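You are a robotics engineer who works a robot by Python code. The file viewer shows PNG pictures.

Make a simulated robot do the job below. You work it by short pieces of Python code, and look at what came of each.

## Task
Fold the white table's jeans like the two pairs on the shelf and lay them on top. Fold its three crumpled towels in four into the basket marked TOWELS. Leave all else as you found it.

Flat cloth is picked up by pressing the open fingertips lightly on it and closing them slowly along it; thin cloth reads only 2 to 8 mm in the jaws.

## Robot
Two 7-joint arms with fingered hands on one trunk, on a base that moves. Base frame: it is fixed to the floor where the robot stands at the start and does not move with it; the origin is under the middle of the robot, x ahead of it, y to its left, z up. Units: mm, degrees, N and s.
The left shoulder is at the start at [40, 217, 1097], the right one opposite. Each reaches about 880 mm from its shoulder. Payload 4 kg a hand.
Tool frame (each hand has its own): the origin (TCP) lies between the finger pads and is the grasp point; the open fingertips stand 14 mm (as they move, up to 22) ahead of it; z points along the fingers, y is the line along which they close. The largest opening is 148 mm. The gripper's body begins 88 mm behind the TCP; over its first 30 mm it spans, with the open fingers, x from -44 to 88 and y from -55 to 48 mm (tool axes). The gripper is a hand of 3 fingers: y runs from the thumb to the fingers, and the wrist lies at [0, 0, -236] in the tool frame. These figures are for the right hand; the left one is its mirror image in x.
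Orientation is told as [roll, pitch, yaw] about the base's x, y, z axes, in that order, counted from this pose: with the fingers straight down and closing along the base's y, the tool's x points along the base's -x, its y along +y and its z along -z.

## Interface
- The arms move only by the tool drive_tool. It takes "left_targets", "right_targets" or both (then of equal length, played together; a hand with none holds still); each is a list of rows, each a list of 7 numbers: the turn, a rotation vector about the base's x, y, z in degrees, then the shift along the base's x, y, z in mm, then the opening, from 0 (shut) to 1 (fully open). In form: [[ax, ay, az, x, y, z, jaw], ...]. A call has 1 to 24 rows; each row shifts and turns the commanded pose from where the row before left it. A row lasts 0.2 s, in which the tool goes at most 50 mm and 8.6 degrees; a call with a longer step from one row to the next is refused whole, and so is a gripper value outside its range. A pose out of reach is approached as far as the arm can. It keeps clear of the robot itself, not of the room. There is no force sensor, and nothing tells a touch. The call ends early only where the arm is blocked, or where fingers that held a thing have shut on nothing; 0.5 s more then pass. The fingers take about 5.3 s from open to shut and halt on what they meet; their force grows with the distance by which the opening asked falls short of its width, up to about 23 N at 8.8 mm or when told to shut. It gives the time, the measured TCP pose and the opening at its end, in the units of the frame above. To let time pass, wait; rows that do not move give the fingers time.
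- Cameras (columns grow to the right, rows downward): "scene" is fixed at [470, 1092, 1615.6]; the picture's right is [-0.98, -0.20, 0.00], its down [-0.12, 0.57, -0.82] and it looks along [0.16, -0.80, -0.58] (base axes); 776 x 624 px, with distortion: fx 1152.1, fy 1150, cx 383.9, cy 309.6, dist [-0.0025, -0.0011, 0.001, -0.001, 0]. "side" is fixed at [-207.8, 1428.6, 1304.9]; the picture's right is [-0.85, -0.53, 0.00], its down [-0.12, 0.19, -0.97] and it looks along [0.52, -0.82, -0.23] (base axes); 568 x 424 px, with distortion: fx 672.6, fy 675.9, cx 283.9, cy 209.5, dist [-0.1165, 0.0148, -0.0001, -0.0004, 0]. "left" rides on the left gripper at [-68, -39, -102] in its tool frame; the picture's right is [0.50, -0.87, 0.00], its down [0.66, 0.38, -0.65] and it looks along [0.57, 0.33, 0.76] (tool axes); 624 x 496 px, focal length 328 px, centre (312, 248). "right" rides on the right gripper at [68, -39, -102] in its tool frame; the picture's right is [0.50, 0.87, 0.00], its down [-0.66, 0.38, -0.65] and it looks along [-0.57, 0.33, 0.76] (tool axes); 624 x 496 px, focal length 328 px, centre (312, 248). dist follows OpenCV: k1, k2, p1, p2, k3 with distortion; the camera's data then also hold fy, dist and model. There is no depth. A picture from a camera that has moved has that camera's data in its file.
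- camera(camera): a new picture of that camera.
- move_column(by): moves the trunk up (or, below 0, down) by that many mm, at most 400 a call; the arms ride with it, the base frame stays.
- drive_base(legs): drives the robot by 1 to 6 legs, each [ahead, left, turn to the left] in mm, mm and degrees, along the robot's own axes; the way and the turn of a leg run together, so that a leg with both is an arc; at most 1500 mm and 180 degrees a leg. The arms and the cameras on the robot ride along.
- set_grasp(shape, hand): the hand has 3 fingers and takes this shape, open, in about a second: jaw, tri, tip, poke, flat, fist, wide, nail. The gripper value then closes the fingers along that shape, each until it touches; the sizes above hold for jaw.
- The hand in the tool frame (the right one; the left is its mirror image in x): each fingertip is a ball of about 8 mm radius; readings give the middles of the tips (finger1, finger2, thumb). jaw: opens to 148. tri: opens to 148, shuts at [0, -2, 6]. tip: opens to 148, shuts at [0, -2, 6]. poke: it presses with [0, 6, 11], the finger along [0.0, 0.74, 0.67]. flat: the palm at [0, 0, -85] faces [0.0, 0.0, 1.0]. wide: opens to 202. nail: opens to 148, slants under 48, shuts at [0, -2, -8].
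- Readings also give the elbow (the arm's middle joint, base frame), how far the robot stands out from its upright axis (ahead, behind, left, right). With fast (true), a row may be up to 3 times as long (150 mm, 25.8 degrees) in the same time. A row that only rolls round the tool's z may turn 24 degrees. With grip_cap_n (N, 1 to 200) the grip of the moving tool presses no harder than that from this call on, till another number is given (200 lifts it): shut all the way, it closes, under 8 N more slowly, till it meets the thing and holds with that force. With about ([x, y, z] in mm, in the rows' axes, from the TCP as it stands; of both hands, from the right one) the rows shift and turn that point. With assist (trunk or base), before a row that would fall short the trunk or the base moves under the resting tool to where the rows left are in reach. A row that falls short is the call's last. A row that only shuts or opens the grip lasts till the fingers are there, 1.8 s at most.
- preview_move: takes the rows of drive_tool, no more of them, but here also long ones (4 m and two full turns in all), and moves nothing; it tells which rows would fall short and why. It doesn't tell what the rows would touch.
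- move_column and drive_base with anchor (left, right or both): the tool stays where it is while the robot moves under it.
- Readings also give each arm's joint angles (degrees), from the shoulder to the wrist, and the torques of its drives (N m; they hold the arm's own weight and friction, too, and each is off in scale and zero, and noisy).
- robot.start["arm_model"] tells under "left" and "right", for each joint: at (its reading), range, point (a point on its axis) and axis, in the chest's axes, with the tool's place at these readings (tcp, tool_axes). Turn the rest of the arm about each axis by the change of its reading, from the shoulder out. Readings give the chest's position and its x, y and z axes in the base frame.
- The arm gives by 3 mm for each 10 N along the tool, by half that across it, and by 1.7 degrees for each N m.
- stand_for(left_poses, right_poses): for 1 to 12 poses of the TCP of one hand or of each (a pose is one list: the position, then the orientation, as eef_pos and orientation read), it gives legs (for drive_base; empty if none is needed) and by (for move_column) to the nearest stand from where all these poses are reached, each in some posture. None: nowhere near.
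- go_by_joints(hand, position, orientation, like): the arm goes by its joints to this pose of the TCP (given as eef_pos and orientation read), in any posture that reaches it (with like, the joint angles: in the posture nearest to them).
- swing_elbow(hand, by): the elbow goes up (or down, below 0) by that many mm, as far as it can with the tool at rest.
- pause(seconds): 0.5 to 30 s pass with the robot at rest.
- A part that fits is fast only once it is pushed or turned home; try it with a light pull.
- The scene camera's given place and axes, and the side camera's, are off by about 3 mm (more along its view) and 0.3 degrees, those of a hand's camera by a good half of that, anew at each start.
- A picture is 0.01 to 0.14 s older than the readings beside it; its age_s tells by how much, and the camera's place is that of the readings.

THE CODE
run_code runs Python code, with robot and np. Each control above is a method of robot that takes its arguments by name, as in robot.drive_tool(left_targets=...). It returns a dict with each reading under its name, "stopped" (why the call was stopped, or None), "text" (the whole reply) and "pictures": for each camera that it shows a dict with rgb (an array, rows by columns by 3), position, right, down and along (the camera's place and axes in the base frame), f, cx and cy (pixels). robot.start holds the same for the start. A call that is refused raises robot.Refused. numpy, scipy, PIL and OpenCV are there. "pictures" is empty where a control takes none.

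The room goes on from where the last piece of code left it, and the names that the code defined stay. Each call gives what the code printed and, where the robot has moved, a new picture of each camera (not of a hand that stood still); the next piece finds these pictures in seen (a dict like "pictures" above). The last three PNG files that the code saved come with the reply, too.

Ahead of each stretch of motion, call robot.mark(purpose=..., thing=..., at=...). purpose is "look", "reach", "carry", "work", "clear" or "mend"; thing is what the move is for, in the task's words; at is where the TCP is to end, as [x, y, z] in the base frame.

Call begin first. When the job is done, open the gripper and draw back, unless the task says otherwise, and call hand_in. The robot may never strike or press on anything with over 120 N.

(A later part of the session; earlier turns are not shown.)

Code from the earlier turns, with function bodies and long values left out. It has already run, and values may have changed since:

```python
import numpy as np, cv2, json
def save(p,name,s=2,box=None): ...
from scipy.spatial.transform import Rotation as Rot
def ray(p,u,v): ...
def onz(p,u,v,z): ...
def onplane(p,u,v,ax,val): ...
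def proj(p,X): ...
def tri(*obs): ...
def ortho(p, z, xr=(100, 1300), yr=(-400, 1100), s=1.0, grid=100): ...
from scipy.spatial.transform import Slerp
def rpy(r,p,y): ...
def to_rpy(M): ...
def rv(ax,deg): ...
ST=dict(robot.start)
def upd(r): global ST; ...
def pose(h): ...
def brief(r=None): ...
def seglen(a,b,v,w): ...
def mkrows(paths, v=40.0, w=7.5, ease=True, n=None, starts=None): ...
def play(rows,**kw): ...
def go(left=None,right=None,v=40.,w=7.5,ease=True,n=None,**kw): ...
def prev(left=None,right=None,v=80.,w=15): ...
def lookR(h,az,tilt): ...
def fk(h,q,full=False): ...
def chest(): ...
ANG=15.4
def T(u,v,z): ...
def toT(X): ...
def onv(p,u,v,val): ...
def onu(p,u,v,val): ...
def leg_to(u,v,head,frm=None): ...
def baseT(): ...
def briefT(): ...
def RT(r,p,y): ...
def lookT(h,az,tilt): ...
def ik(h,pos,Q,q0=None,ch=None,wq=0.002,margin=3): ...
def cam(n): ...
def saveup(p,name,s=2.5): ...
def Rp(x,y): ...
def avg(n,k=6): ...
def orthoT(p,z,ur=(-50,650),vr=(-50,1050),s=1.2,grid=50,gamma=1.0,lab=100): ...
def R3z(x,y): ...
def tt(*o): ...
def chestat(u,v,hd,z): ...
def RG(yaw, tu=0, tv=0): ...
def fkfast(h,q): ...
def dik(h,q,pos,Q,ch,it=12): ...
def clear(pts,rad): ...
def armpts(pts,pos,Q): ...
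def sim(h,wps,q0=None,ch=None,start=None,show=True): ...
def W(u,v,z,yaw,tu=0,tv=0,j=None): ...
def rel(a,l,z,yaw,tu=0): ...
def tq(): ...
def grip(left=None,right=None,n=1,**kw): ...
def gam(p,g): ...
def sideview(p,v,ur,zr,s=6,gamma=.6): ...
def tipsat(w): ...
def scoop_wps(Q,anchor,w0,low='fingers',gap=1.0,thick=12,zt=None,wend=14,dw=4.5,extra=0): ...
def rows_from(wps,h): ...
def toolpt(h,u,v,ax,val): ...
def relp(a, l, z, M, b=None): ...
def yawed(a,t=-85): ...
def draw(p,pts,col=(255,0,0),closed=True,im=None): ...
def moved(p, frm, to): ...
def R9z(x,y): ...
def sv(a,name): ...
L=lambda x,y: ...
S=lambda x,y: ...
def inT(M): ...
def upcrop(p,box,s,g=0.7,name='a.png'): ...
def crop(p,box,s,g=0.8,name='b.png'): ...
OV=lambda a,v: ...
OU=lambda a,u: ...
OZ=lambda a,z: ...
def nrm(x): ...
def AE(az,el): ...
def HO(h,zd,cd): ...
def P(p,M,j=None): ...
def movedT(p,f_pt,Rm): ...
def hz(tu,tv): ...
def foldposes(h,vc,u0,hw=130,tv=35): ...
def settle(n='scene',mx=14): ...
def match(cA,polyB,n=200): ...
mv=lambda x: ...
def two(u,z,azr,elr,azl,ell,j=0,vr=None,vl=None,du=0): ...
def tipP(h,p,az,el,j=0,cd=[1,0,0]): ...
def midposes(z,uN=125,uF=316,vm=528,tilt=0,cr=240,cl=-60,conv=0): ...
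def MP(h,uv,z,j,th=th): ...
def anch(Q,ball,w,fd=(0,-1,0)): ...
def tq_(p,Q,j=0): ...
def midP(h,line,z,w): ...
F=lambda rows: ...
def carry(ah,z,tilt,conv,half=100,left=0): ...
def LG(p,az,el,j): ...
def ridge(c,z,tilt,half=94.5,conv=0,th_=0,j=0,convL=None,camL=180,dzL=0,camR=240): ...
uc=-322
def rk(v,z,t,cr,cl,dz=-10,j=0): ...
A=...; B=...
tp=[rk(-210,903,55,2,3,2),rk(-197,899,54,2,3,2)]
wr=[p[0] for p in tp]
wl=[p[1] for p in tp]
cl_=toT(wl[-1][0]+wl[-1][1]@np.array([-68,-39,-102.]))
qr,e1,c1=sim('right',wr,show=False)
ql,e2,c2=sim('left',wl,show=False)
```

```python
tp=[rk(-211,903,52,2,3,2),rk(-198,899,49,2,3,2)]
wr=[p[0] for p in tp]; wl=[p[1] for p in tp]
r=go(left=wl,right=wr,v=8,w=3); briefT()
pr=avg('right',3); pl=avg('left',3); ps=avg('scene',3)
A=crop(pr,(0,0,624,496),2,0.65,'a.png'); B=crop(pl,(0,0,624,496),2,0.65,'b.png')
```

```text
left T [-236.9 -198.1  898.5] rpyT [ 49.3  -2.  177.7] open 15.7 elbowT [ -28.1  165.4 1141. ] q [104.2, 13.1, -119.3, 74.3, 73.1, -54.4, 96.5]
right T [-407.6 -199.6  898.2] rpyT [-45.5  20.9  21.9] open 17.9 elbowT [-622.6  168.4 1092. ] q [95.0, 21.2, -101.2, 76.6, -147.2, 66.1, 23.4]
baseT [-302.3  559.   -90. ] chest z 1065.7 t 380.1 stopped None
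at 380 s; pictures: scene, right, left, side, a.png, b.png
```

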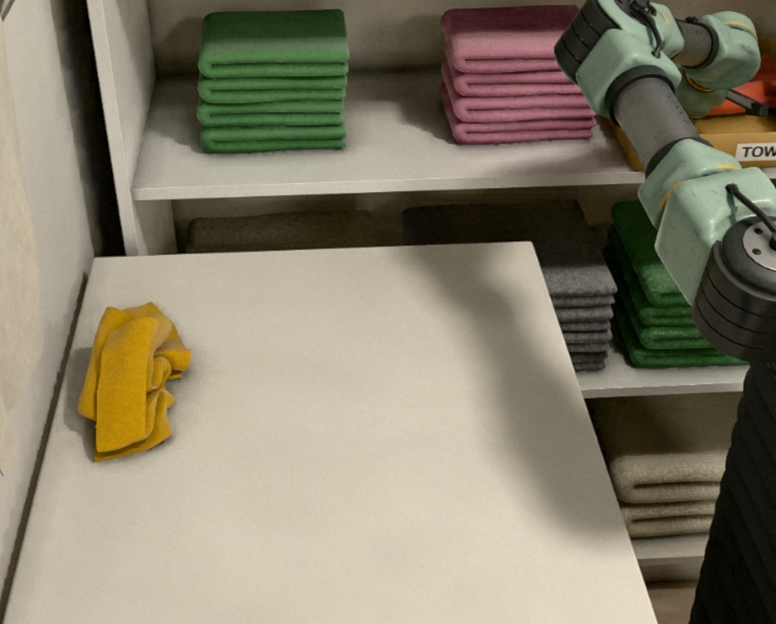

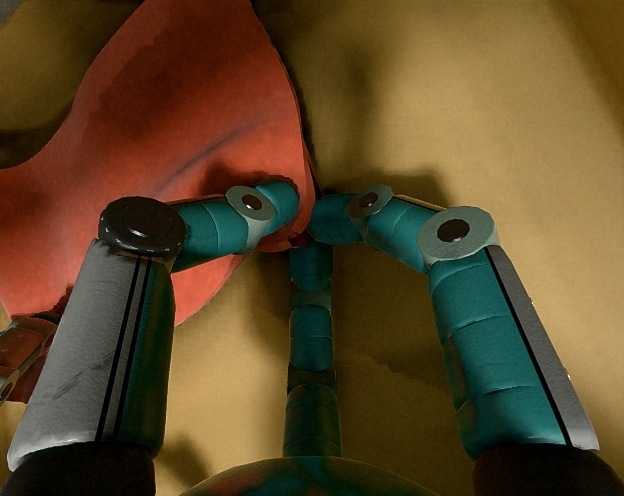

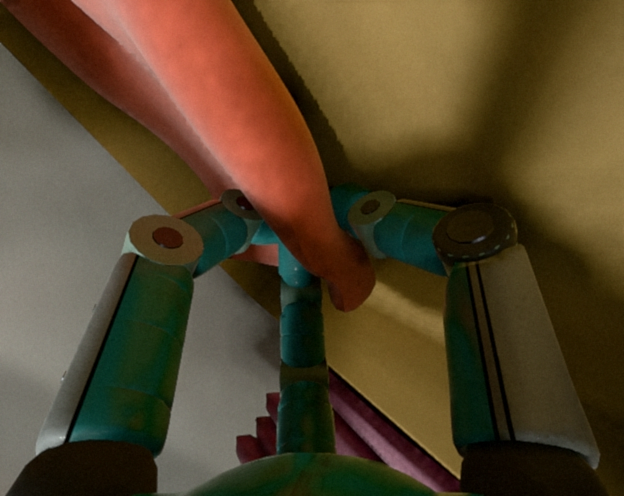

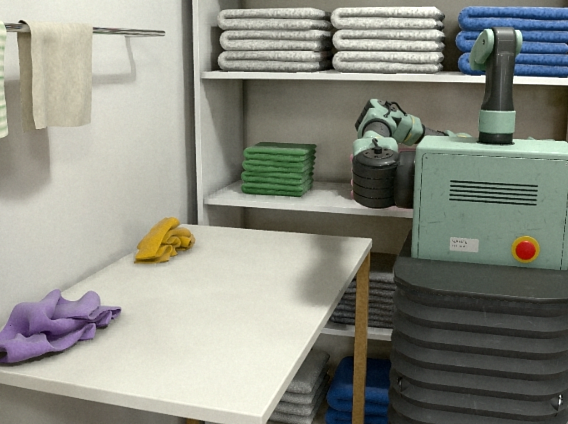

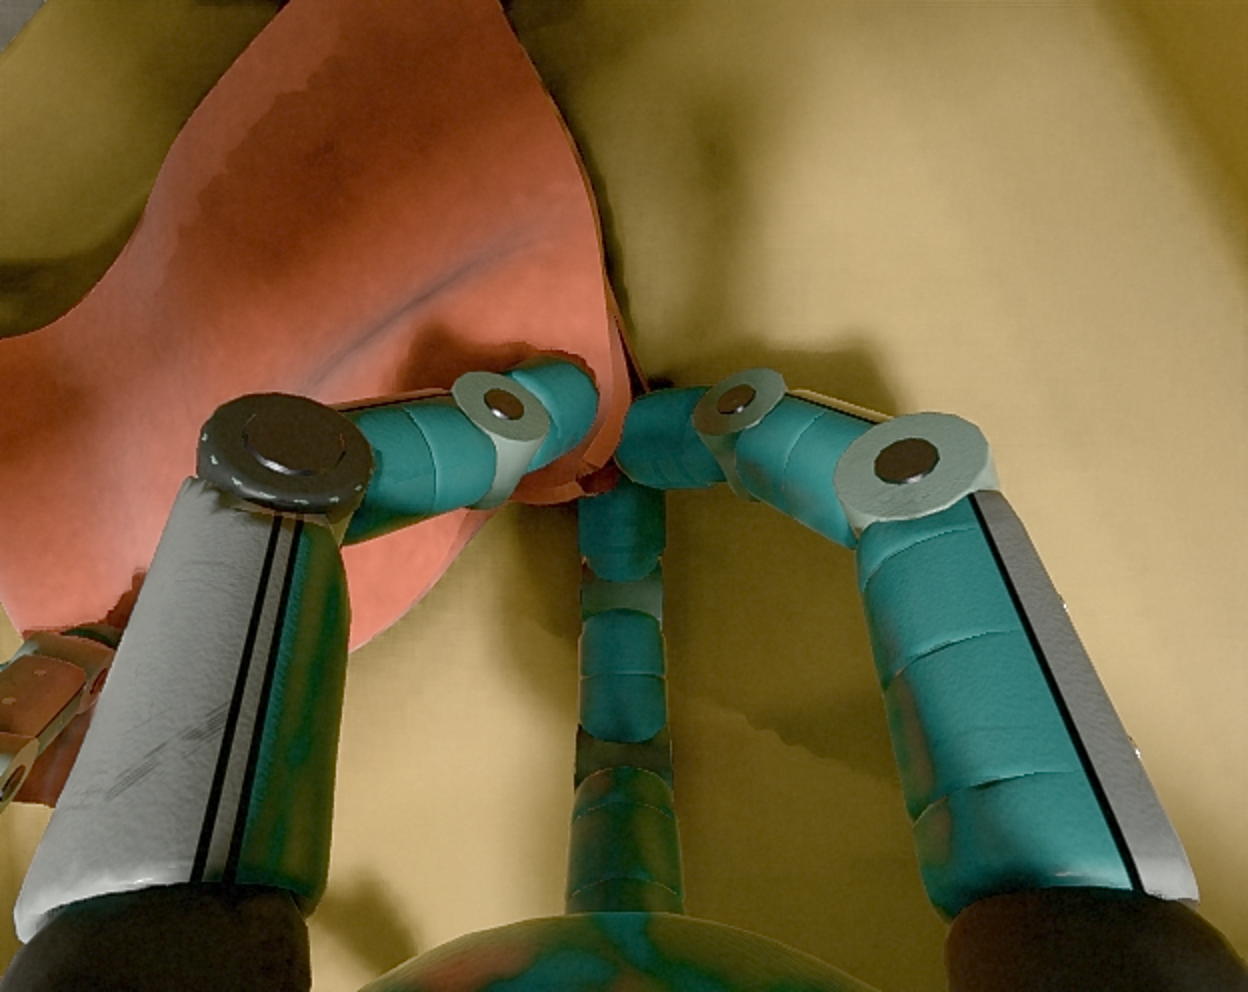

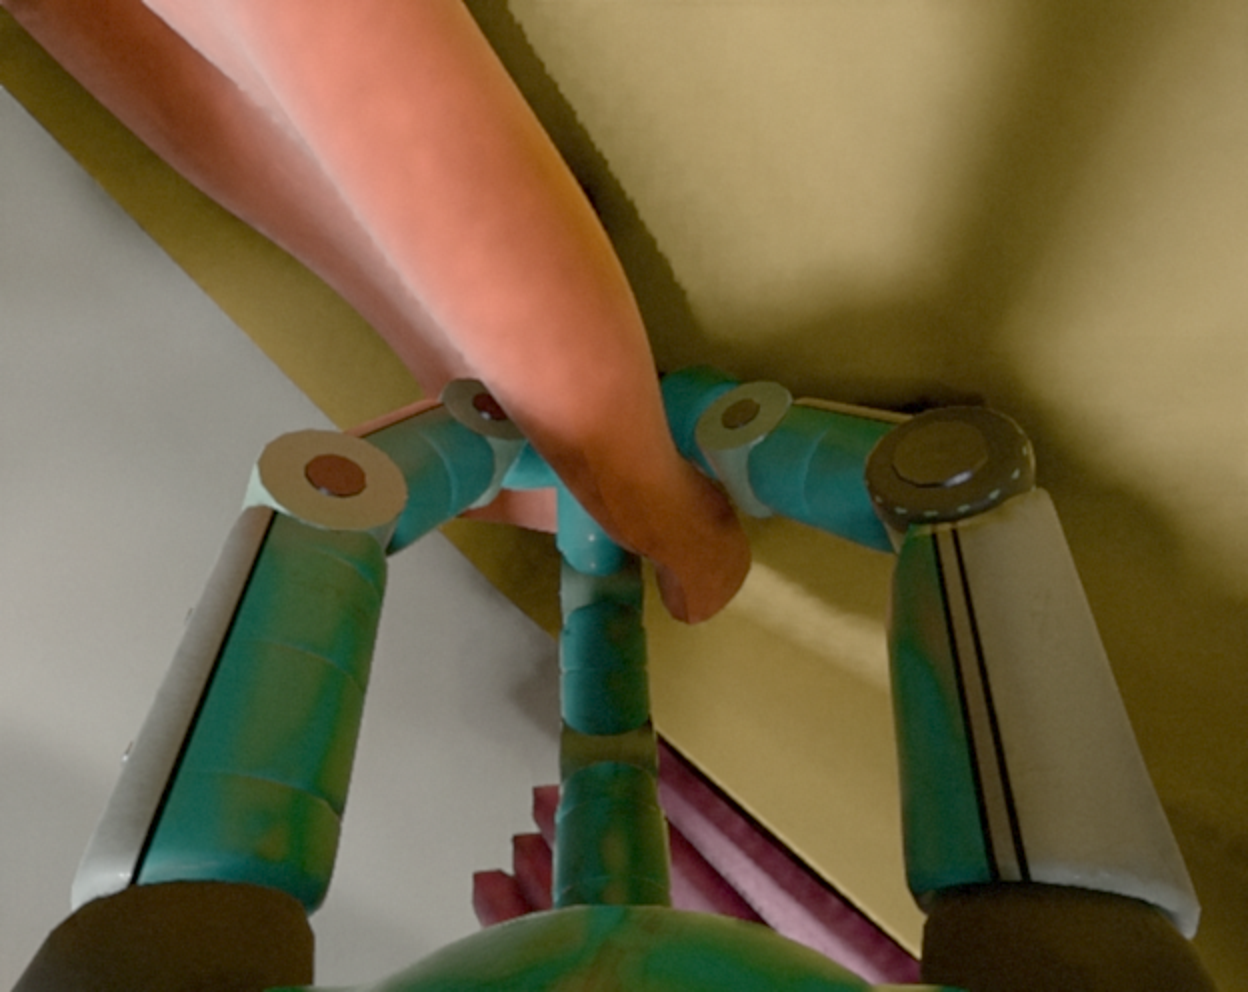

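```python
robot.mark(purpose='clear',thing='orange towel',at=list(T(-237,-20,1050)))
a=rk(-197,906,47,2,3,2,j=0.3)
r=go(left=[a[1]],right=[a[0]],v=2,n=6); print(ST['left_opening'],ST['right_opening'])
tp=[rk(-172,918,46,2,3,2,j=0.36),rk(-140,960,48,3,3,2,j=0.4),ridge((uc,-60),1050,58,half=100,conv=8,convL=6,camL=150,j=0.45)]
wr=[p[0] for p in tp]; wl=[p[1] for p in tp]
qr,e1,c1=sim('right',wr,show=False); ql,e2,c2=sim('left',wl,show=False); print(e1,e2,c1,c2)
if ST['left_opening']>35 and max(e1,e2)<3:
    r=go(left=wl,right=wr,v=20,w=5); briefT()
    pr=avg('right',4); pl=avg('left',3); ps=avg('scene',3)
    sv(orthoT(pr,890,(-560,-100),(-420,0),2.2,50,gamma=0.7),'a.png')
```

```text
37.4 45.1
0.009745083634641383 0.017238938693284894 (42, 'trayF') (43, 'trayF')
left T [-222.   -60.1 1050.3] rpyT [ 57.9  -3.1 174.7] open 66.9 elbowT [  53.8  240.4 1257. ] q [126.6, 26.5, -117.1, 113.8, 73.8, -71.6, 119.4]
right T [-420.5  -58.  1046.1] rpyT [-55.2  21.2  23.6] open 66.2 elbowT [-718.2  232.  1179. ] q [112.3, 37.5, -98.4, 116.6, -152.6, 82.9, 31.3]
baseT [-302.3  559.   -90. ] chest z 1065.2 t 385.0 stopped None
at 385 s; pictures: scene, right, left, side, a.png
```

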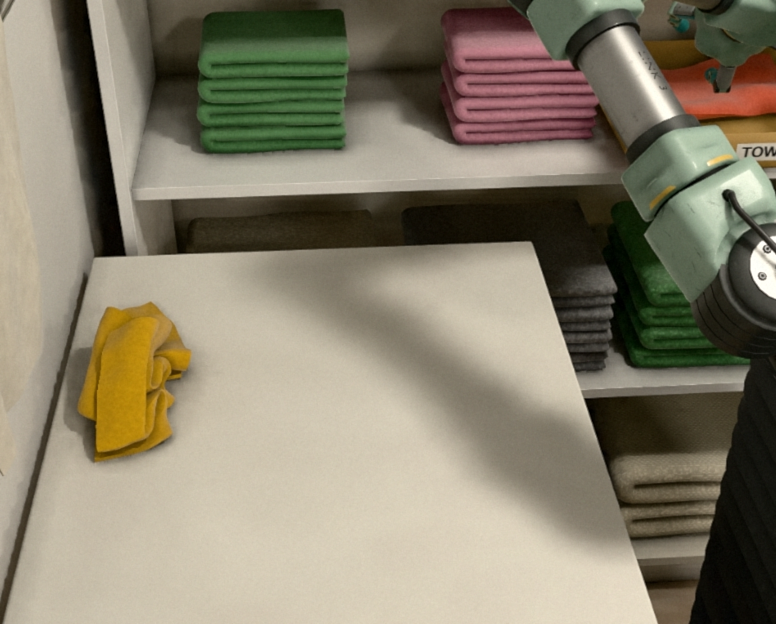

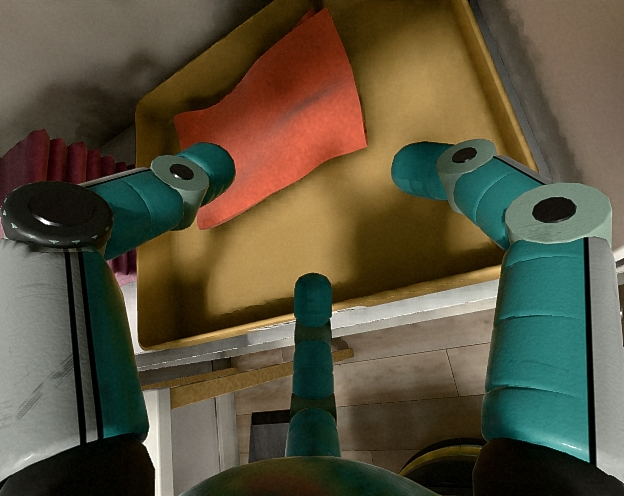

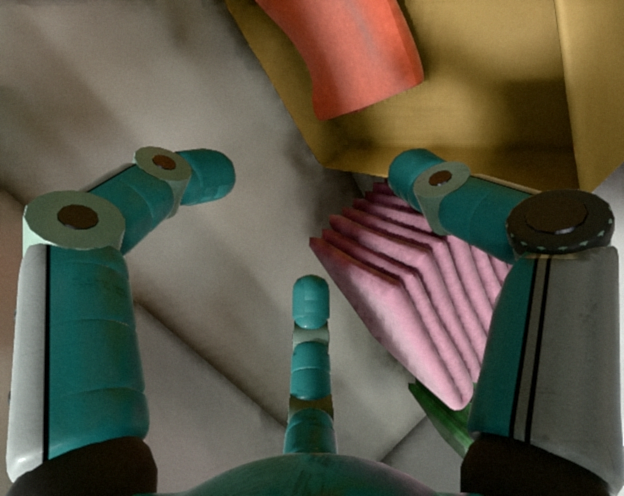

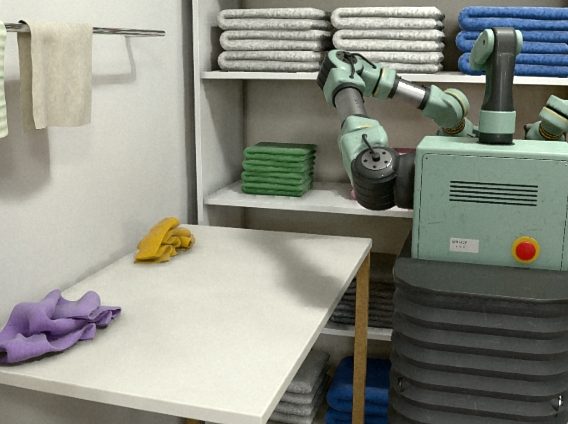

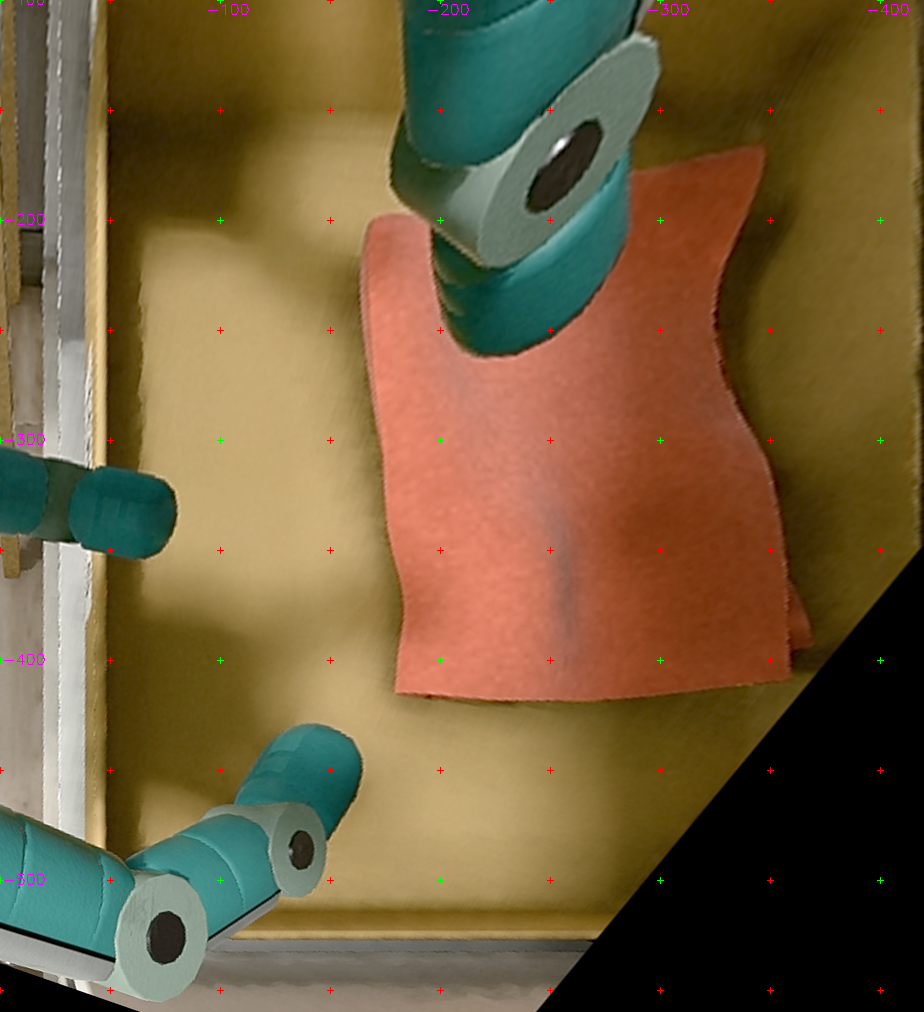

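```python
print('far left',tt((pr,175,115),(pl,321,119)),'near left',tt((pr,201,229),(pl,423,80)))
A=crop(pr,(150,0,400,250),4.5,0.6,'a.png'); C=crop(ps,(640,20,776,180),6,0.7,'c.png')
Y=crop(ps,(60,285,210,475),6,0.85,'b.png')
```

```text
far left (array([-195.5, -319.5,  911.3]), [0.7, 0.7]) near left (array([-206.2, -165.2,  891.3]), [1.4, 1.4])
at 385 s; pictures: a.png, c.png, b.png
```

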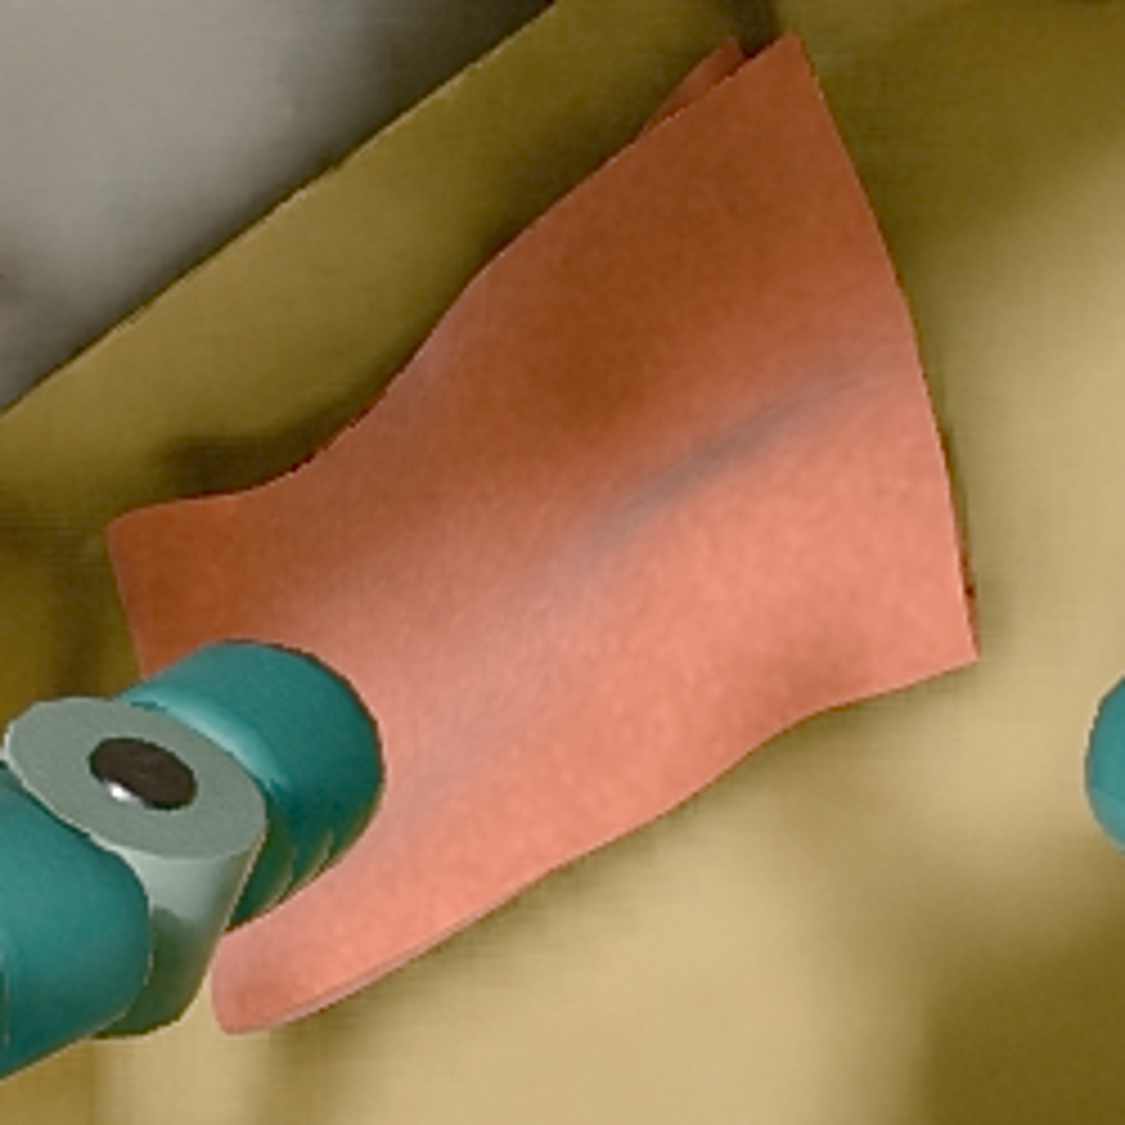

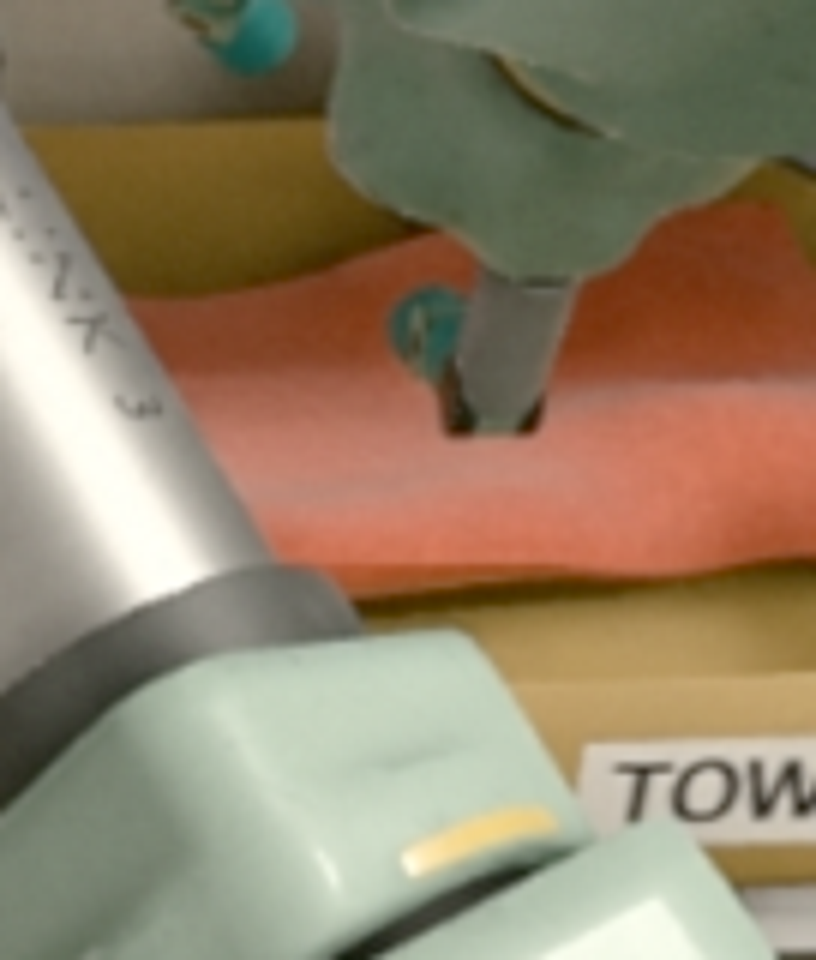

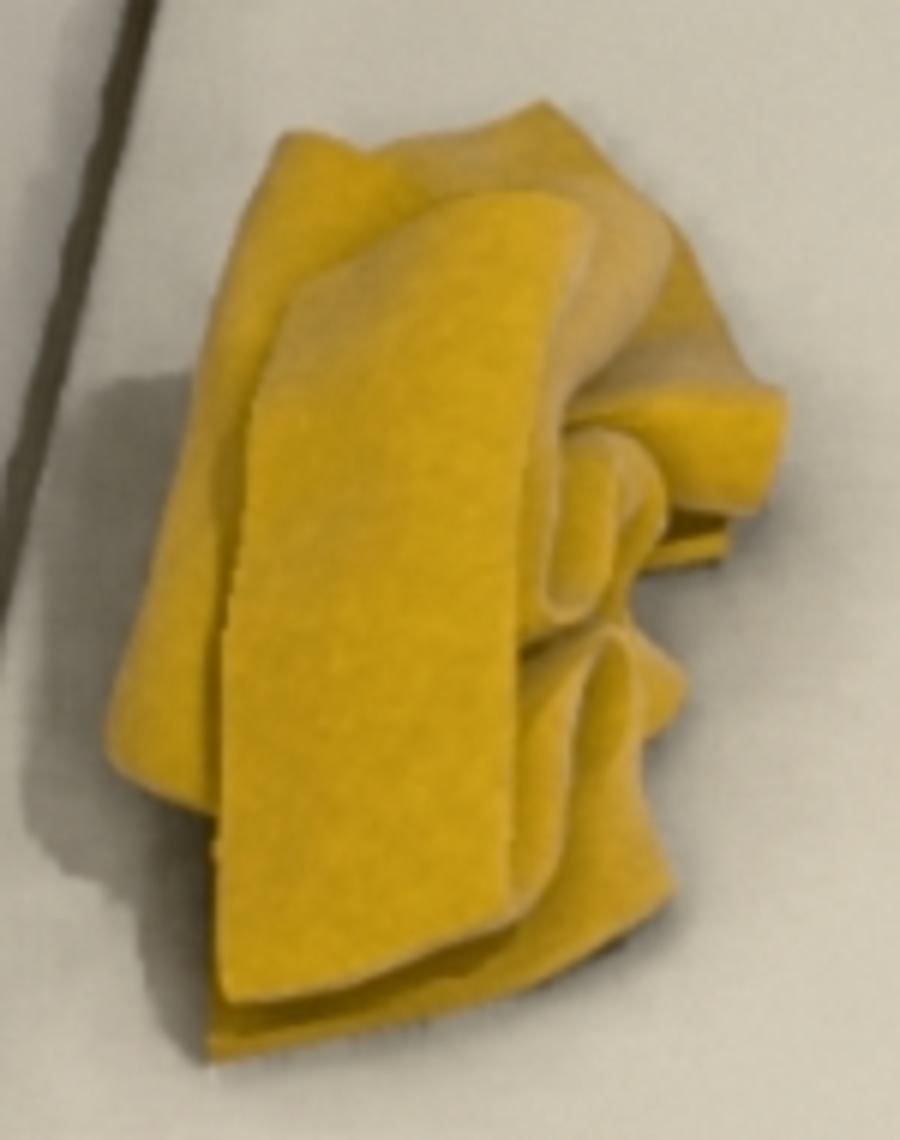

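```python
def xf(wp,bfrom,bto):
    # waypoint given for base at bfrom -> same robot-relative pose for base at bto (u,v,hd in T)
    Rz_=rv([0,0,1],bto[2]-bfrom[2]); p=toT(wp[0]); d=p-np.array([bfrom[0],bfrom[1],0])
    return (T(*(np.array([bto[0],bto[1],0])+Rz_@d)),Rz_@wp[1],wp[2])
def arcpath(b0,b1,n=8):
    lg=leg_to(b1[0],b1[1],ANG+b1[2]); out=[]
    for s in np.linspace(0,1,n+1):
        ts=np.linspace(0,s,50); a=np.radians(b0[2]+lg[2]*ts)
        du=np.trapezoid(lg[0]*np.cos(a)-lg[1]*np.sin(a),ts); dv=np.trapezoid(lg[0]*np.sin(a)+lg[1]*np.cos(a),ts)
        out.append((b0[0]+du,b0[1]+dv,b0[2]+lg[2]*s))
    return lg,out
def turncheck(b1,wr_,wl_,qr_,ql_):
    b0=[float(x) for x in baseT()]; lg,path=arcpath(b0,b1); cz=ST['chest position'][2]
    for b_ in path:
        ch=chestat(*b_,cz); o=[]
        for h,w_,q_ in (('right',wr_,qr_),('left',wl_,ql_)):
            w2=xf(w_,b0,b_); _,e,c=sim(h,[w2],q0=q_,ch=ch,start=(w2[0],w2[1]),show=False); o.append(c)
        print(np.round(b_),o)
    return lg
def tz(az,t): return AE(az,t-90)
b0=[float(x) for x in baseT()]; b1=(-312,660,2)
wR=P((290,600,965),HO('right',tz(45,22),AE(225,0)),0.4)
wL=P((150,900,1080),HO('left',AE(-30,-40),AE(-135,0)),0.45)
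wr=[xf(wR,b1,b0)]; wl=[xf(wL,b1,b0)]
qr,e1,c1=sim('right',wr); ql,e2,c2=sim('left',wl)
lg=turncheck(b1,wr[0],wl[0],qr,ql); print(lg)
ch=chestat(*b1,1065); sim('right',[wR,P((400,710,822),HO('right',tz(45,22),AE(225,0)))],q0=qr,ch=ch)
```

```text
right [-383.  -41.  965.] q [  91.   26.  -69.   86. -132.  110.  101.] err 0.0 elb [-654.  178. 1083.] (23, 'up1')
   left [ -79.   89. 1080.] q [ 143.   67. -117.  129.  109.  -60.   71.] err 0.1 elb [ 238.  408. 1191.] (107, 'up1')
[-302.  559.  -90.] [(23, 'up1'), (179, 'up1')]
[-294.  571.  -78.] [(18, 'up1'), (213, 'table')]
[-289.  584.  -67.] [(33, 'up1'), (213, 'table')]
[-286.  597.  -56.] [(70, 'up1'), (217, 'table')]
[-286.  612.  -44.] [(127, 'up1'), (224, 'table')]
[-288.  625.  -32.] [(156, 'up1'), (238, 'table')]
[-294.  638.  -21.] [(196, 'up1'), (258, 'table')]
[-302.  650.  -10.] [(215, 'table'), (287, 'table')]
[-312.  660.    2.] [(212, 'table'), (313, 'table')]
[-86.11313094347217, 73.62254184027438, 92.0]
   right [290. 600. 965.] q [  91.   25.  -70.   85. -132.  109.  100.] err 0.1 elb [  77.  324. 1084.] (212, 'table')
   right [400. 710. 822.] q [  83.   -6.  -69.   26. -133.   86.   82.] err 0.1 elb [  87.  523. 1035.] (89, 'table')
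at 385 s; pictures: none, as the robot has not moved
```

```python
b1=(-308,680,4)
wR=P((245,625,975),HO('right',tz(45,22),AE(225,0)),0.4)
wL=P((150,930,1080),HO('left',AE(-28,-40),AE(-135,0)),0.45)
wr=[xf(wR,b1,b0)]; wl=[xf(wL,b1,b0)]
mid=P((-400,10,1030),Slerp([0,1],Rot.from_matrix([pose('right')[1],wr[0][1]]))(0.5).as_matrix(),0.42)
midl=P((-150,30,1070),Slerp([0,1],Rot.from_matrix([pose('left')[1],wl[0][1]]))(0.5).as_matrix(),0.45)
qr,e1,c1=sim('right',[mid]+wr); ql,e2,c2=sim('left',[midl]+wl)
lg=turncheck(b1,wr[0],wl[0],qr,ql)
if max(e1,e2)<3 and min(c1[0],c2[0])>25:
    robot.mark(purpose='reach',thing='purple towel',at=list(T(400,710,822)))
    r=go(left=[midl]+wl,right=[mid]+wr,v=35,w=7.5)
    upd(robot.drive_base(legs=[lg])); briefT()
```

```text
right [-400.   10. 1030.] q [ 110.   29.  -86.  111. -141.  111.   71.] err 0.0 elb [-672.  205. 1180.] (92, 'panel')
   right [-396.   11.  975.] q [  91.   31.  -67.  100. -133.  115.  109.] err 0.0 elb [-684.  191. 1082.] (68, 'up1')
   left [-150.   30. 1070.] q [ 135.   48. -117.  128.   84.  -63.  102.] err 0.0 elb [ 164.  324. 1246.] (108, 'up1')
   left [ -85.   85. 1080.] q [ 142.   66. -117.  129.  108.  -59.   71.] err 0.1 elb [ 234.  402. 1196.] (153, 'up1')
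[-302.  559.  -90.] [(68, 'up1'), (175, 'up1')]
[-292.  572.  -78.] [(61, 'up1'), (212, 'table')]
[-284.  587.  -66.] [(76, 'up1'), (212, 'table')]
[-280.  604.  -55.] [(111, 'up1'), (215, 'table')]
[-279.  621.  -43.] [(132, 'up1'), (223, 'table')]
[-281.  638.  -31.] [(154, 'up1'), (237, 'table')]
[-287.  653.  -20.] [(193, 'up1'), (258, 'table')]
[-296.  668.   -8.] [(214, 'table'), (289, 'table')]
[-308.  680.    4.] [(212, 'table'), (313, 'table')]
left T [ 142.4  945.1 1080.1] rpyT [  48.5  -14.6 -103.6] open 66.9 elbowT [-206. 1233. 1195.] q [141.8, 65.8, -115.7, 129.4, 107.9, -60.5, 72.3]
right T [244.6 642.5 975.3] rpyT [ 11.1 -18.6  14.7] open 58.9 elbowT [  92.7  336.5 1089. ] q [92.2, 31.4, -68.1, 100.8, -132.1, 114.1, 110.1]
baseT [-309.6  680.2    5.9] chest z 1064.6 t 394.4 stopped None
at 394 s; pictures: scene, right, left, side
```

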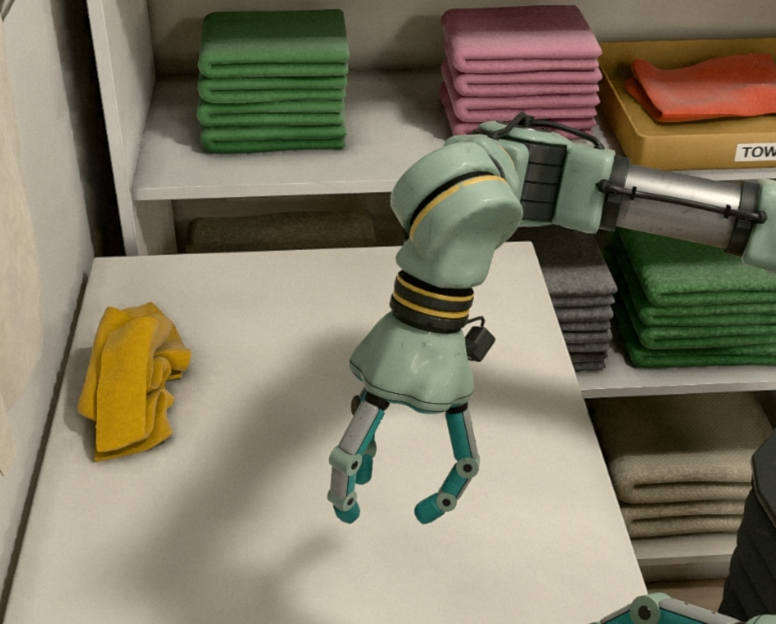

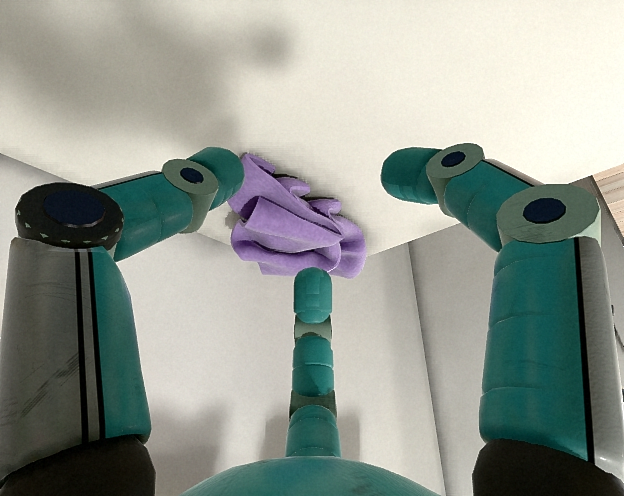

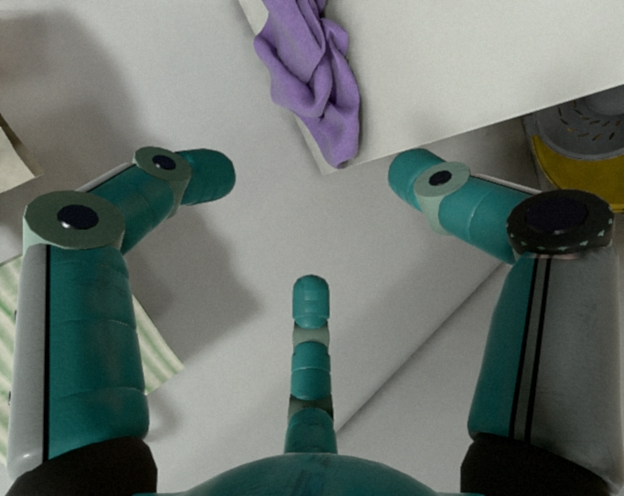

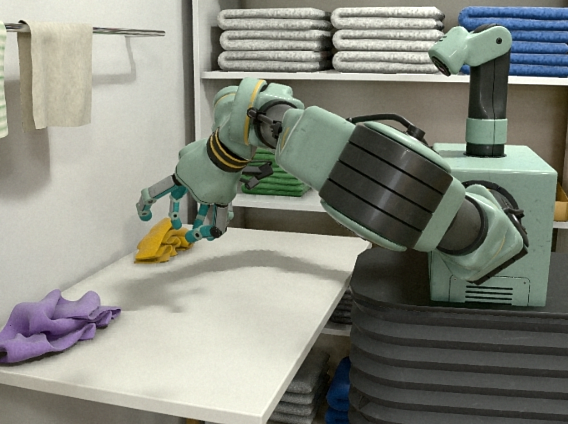

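```python
pr=avg('right',8); pd=avg('side',8); ps=avg('scene',4); pl=avg('left',4)
A=upcrop(pr,(240,200,420,360),6.5,0.9,'a.png')
B=crop(pd,(0,280,130,370),9,0.9,'b.png')
C=crop(ps,(600,30,776,150),6,0.75,'c.png')
```

```text
at 394 s; pictures: a.png, b.png, c.png
```

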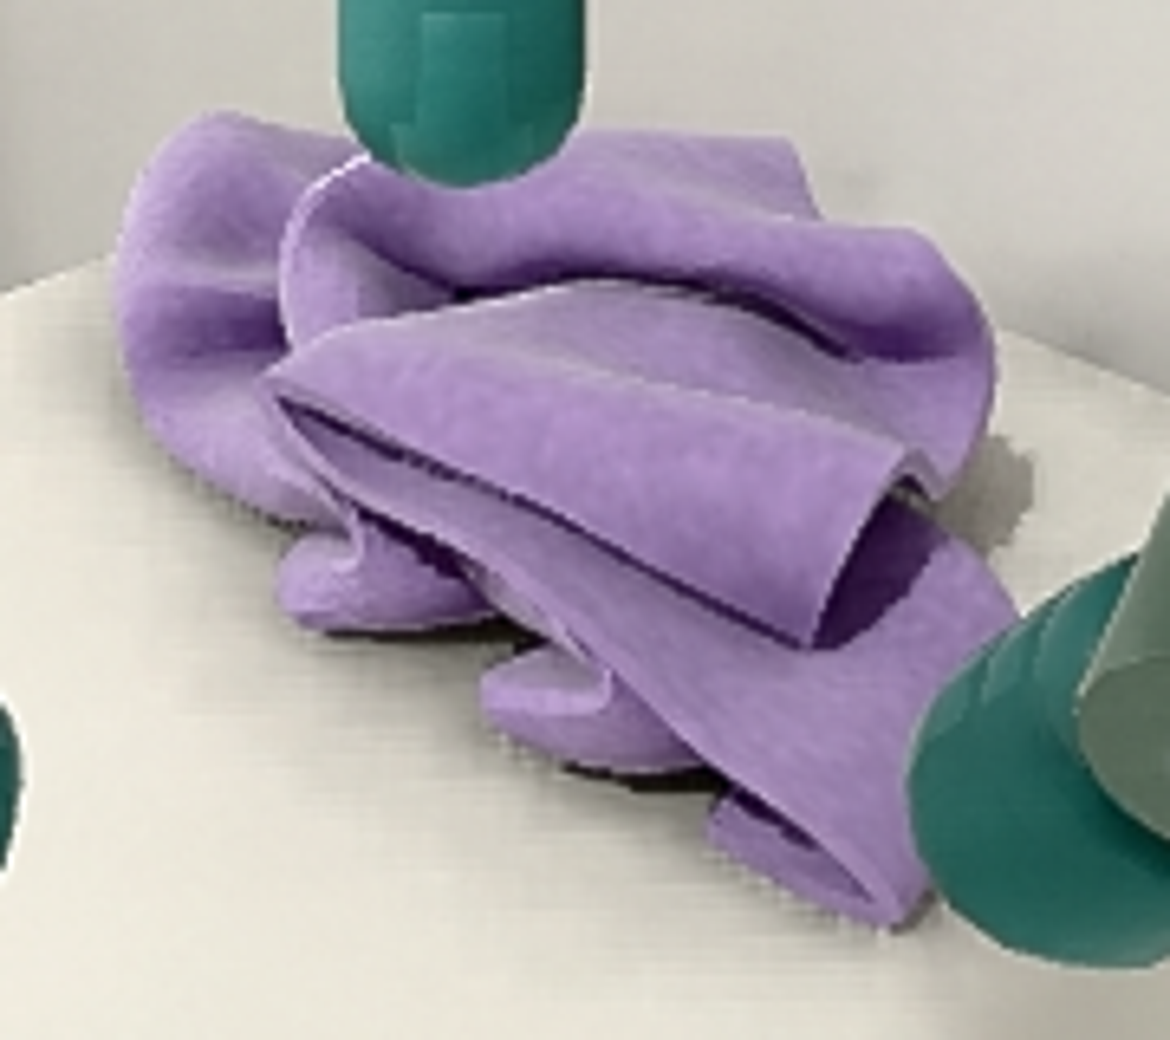

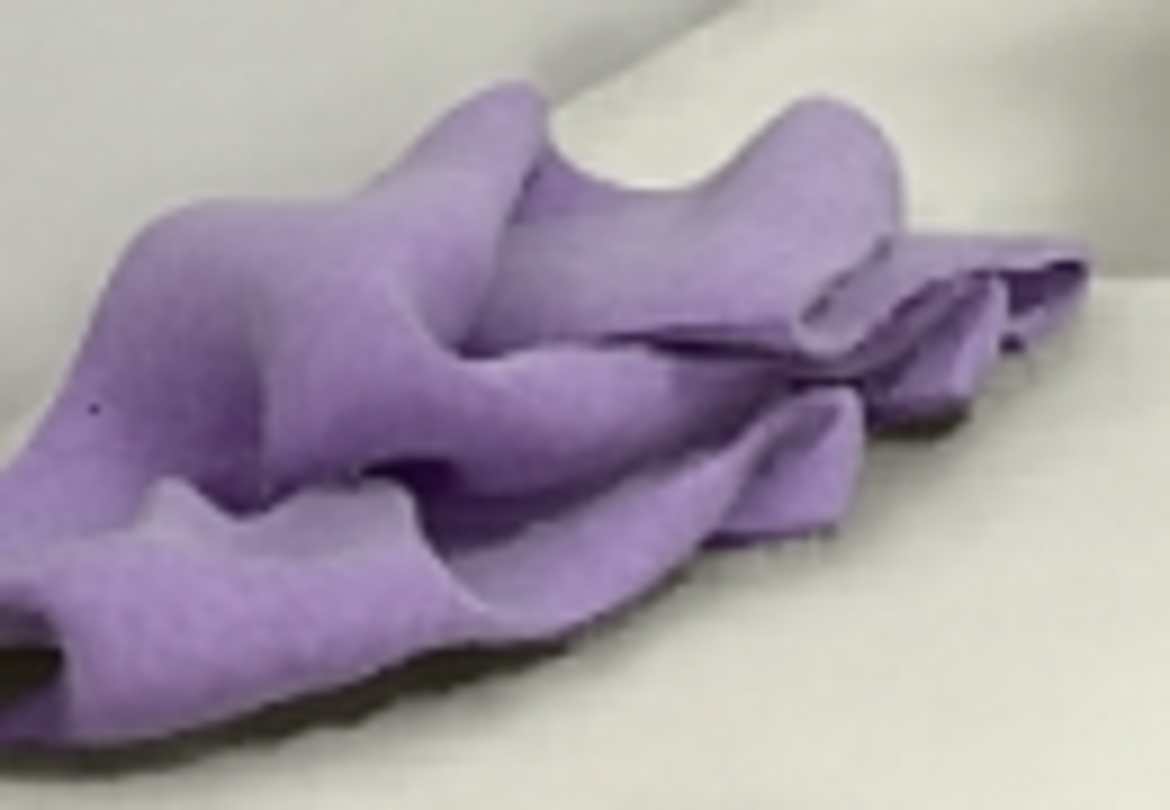

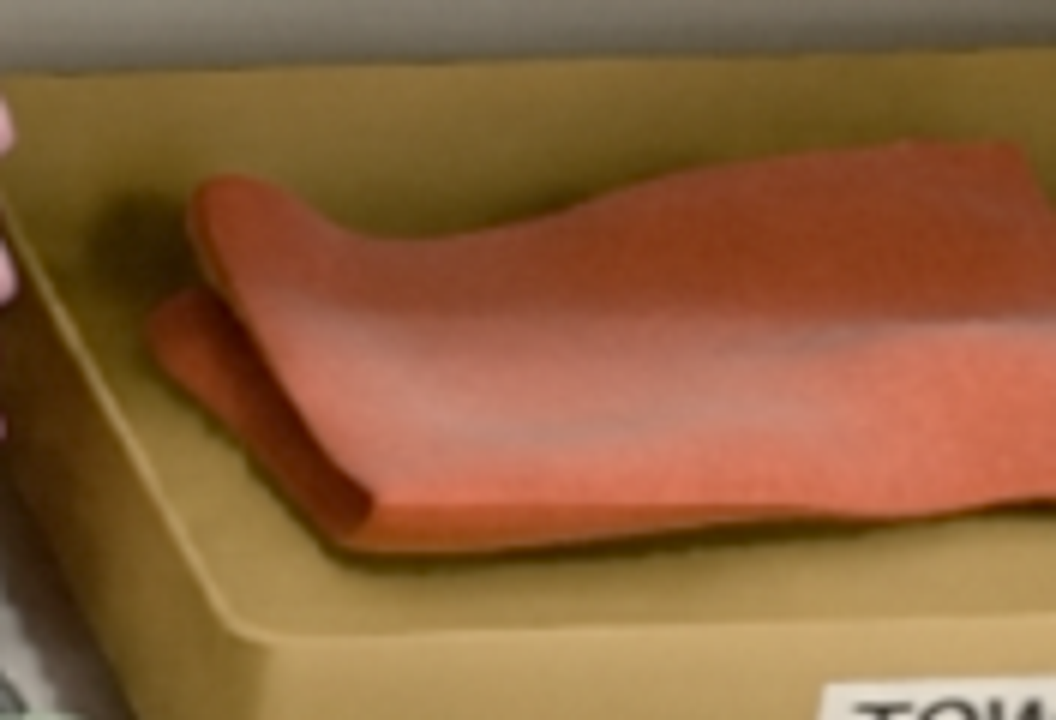

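```python
print('corner',tt(A(812,645),B(895,245)))
print('edge fold',tt(A(268,385),B(795,320)))
print('arch top',tt(A(905,455),B(825,98)))
print('arch far foot',tt(A(935,495),B(700,185)))
print('low fold',tt(A(895,925),B(1088,255)))
print('ridge2',tt(A(915,232),B(520,85)))
print('orange bottom corner',[OZ(C(160,315),z).tolist() for z in (875,885,895)],'top',OZ(C(205,190),911),'fold',OZ(C(350,545),872))
print(toT(pr['position']))
```

```text
corner (array([414.8, 735. , 823.5]), [1.0, 1.0])
edge fold (array([376.2, 832.2, 848.7]), [0.7, 0.7])
arch top (array([432. , 732.3, 854.6]), [0.5, 0.5])
arch far foot (array([458.3, 741.4, 833.1]), [2.5, 2.5])
low fold (array([388.9, 695.7, 807.9]), [3.5, 3.5])
ridge2 (array([483.8, 769.4, 865.1]), [0.2, 0.2])
orange bottom corner [[-199.0, -332.0, 875.0], [-192.0, -310.0, 885.0], [-186.0, -288.0, 895.0]] top [-205. -328.  911.] fold [-215. -203.  872.]
[ 169.3  562.5 1040.9]
at 394 s; pictures: none, as the robot has not moved
```

```python
K=np.array([414.8,735,823.5]); e1_=nrm([-38.6,97,25]); e2_=nrm([0.35,-0.08,0.93])
nout=nrm(np.cross(e2_,e1_)); print(nout)
zd=AE(78,-30); left_=AE(168,0); up_=np.cross(zd,left_); up_=up_ if up_[2]>0 else -up_
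cd=np.cos(np.radians(17))*left_+np.sin(np.radians(17))*up_
MR=HO('right',zd,cd); Pp=K+17*e1_+14*e2_; G=Pp-6*zd; print(Pp)
hor=AE(108,0)
wr=[P(G+6*nout-60*hor+[0,0,25],MR,36/148),P(G+6*nout,MR,36/148)]
qr,e1,c1=sim('right',wr)
print(np.round([toT(wr[1][0]+MR@np.array(t)) for t in [(22.5,13,6),(-22.5,13,6),(0,-26,6),(68,-39,-102)]]))
```

```text
[-0.9 -0.4  0.3]
[413.6 749.2 840.5]
   right [426. 685. 870.] q [  72.   12.  -34.   31. -114.   88.  130.] err 0.1 elb [107. 446. 977.] (86, 'table')
   right [407. 742. 845.] q [  66.    9.  -33.   40. -117.   81.  139.] err 0.0 elb [ 97. 466. 942.] (61, 'table')
[[405. 760. 864.]
 [432. 738. 836.]
 [388. 742. 827.]
 [318. 682. 916.]]
at 394 s; pictures: none, as the robot has not moved
```

```python
robot.mark(purpose='reach',thing='corner of the purple towel',at=list(T(*G)))
r=go(right=[wr[0]],v=28,w=7); briefT()
pr0=pr; A0=A; pr=avg('right',4); pd=avg('side',3)
A=crop(pr,(160,40,480,320),3.6,0.85,'a.png')
print(proj(pr,T(*K)),proj(pr,T(432,732.3,854.6)),proj(pr,T(458,741,833)))
```

```text
left T [ 142.3  945.6 1080.1] rpyT [  48.5  -14.6 -103.6] open 66.9 elbowT [-206.9 1233.2 1195. ] q [141.9, 65.8, -115.7, 129.5, 107.9, -60.6, 72.4]
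right T [426.6 684.5 869.6] rpyT [ 49.6  39.5 -40.4] open 34.6 elbowT [105.  437.8 972. ] q [71.0, 13.2, -34.8, 34.4, -113.0, 87.1, 132.6]
baseT [-309.6  680.1    5.9] chest z 1064.6 t 397.8 stopped None
[[269.4 125.5]] [[332.2 154.1]] [[321.5 178.8]]
at 398 s; pictures: scene, right, side, a.png
```

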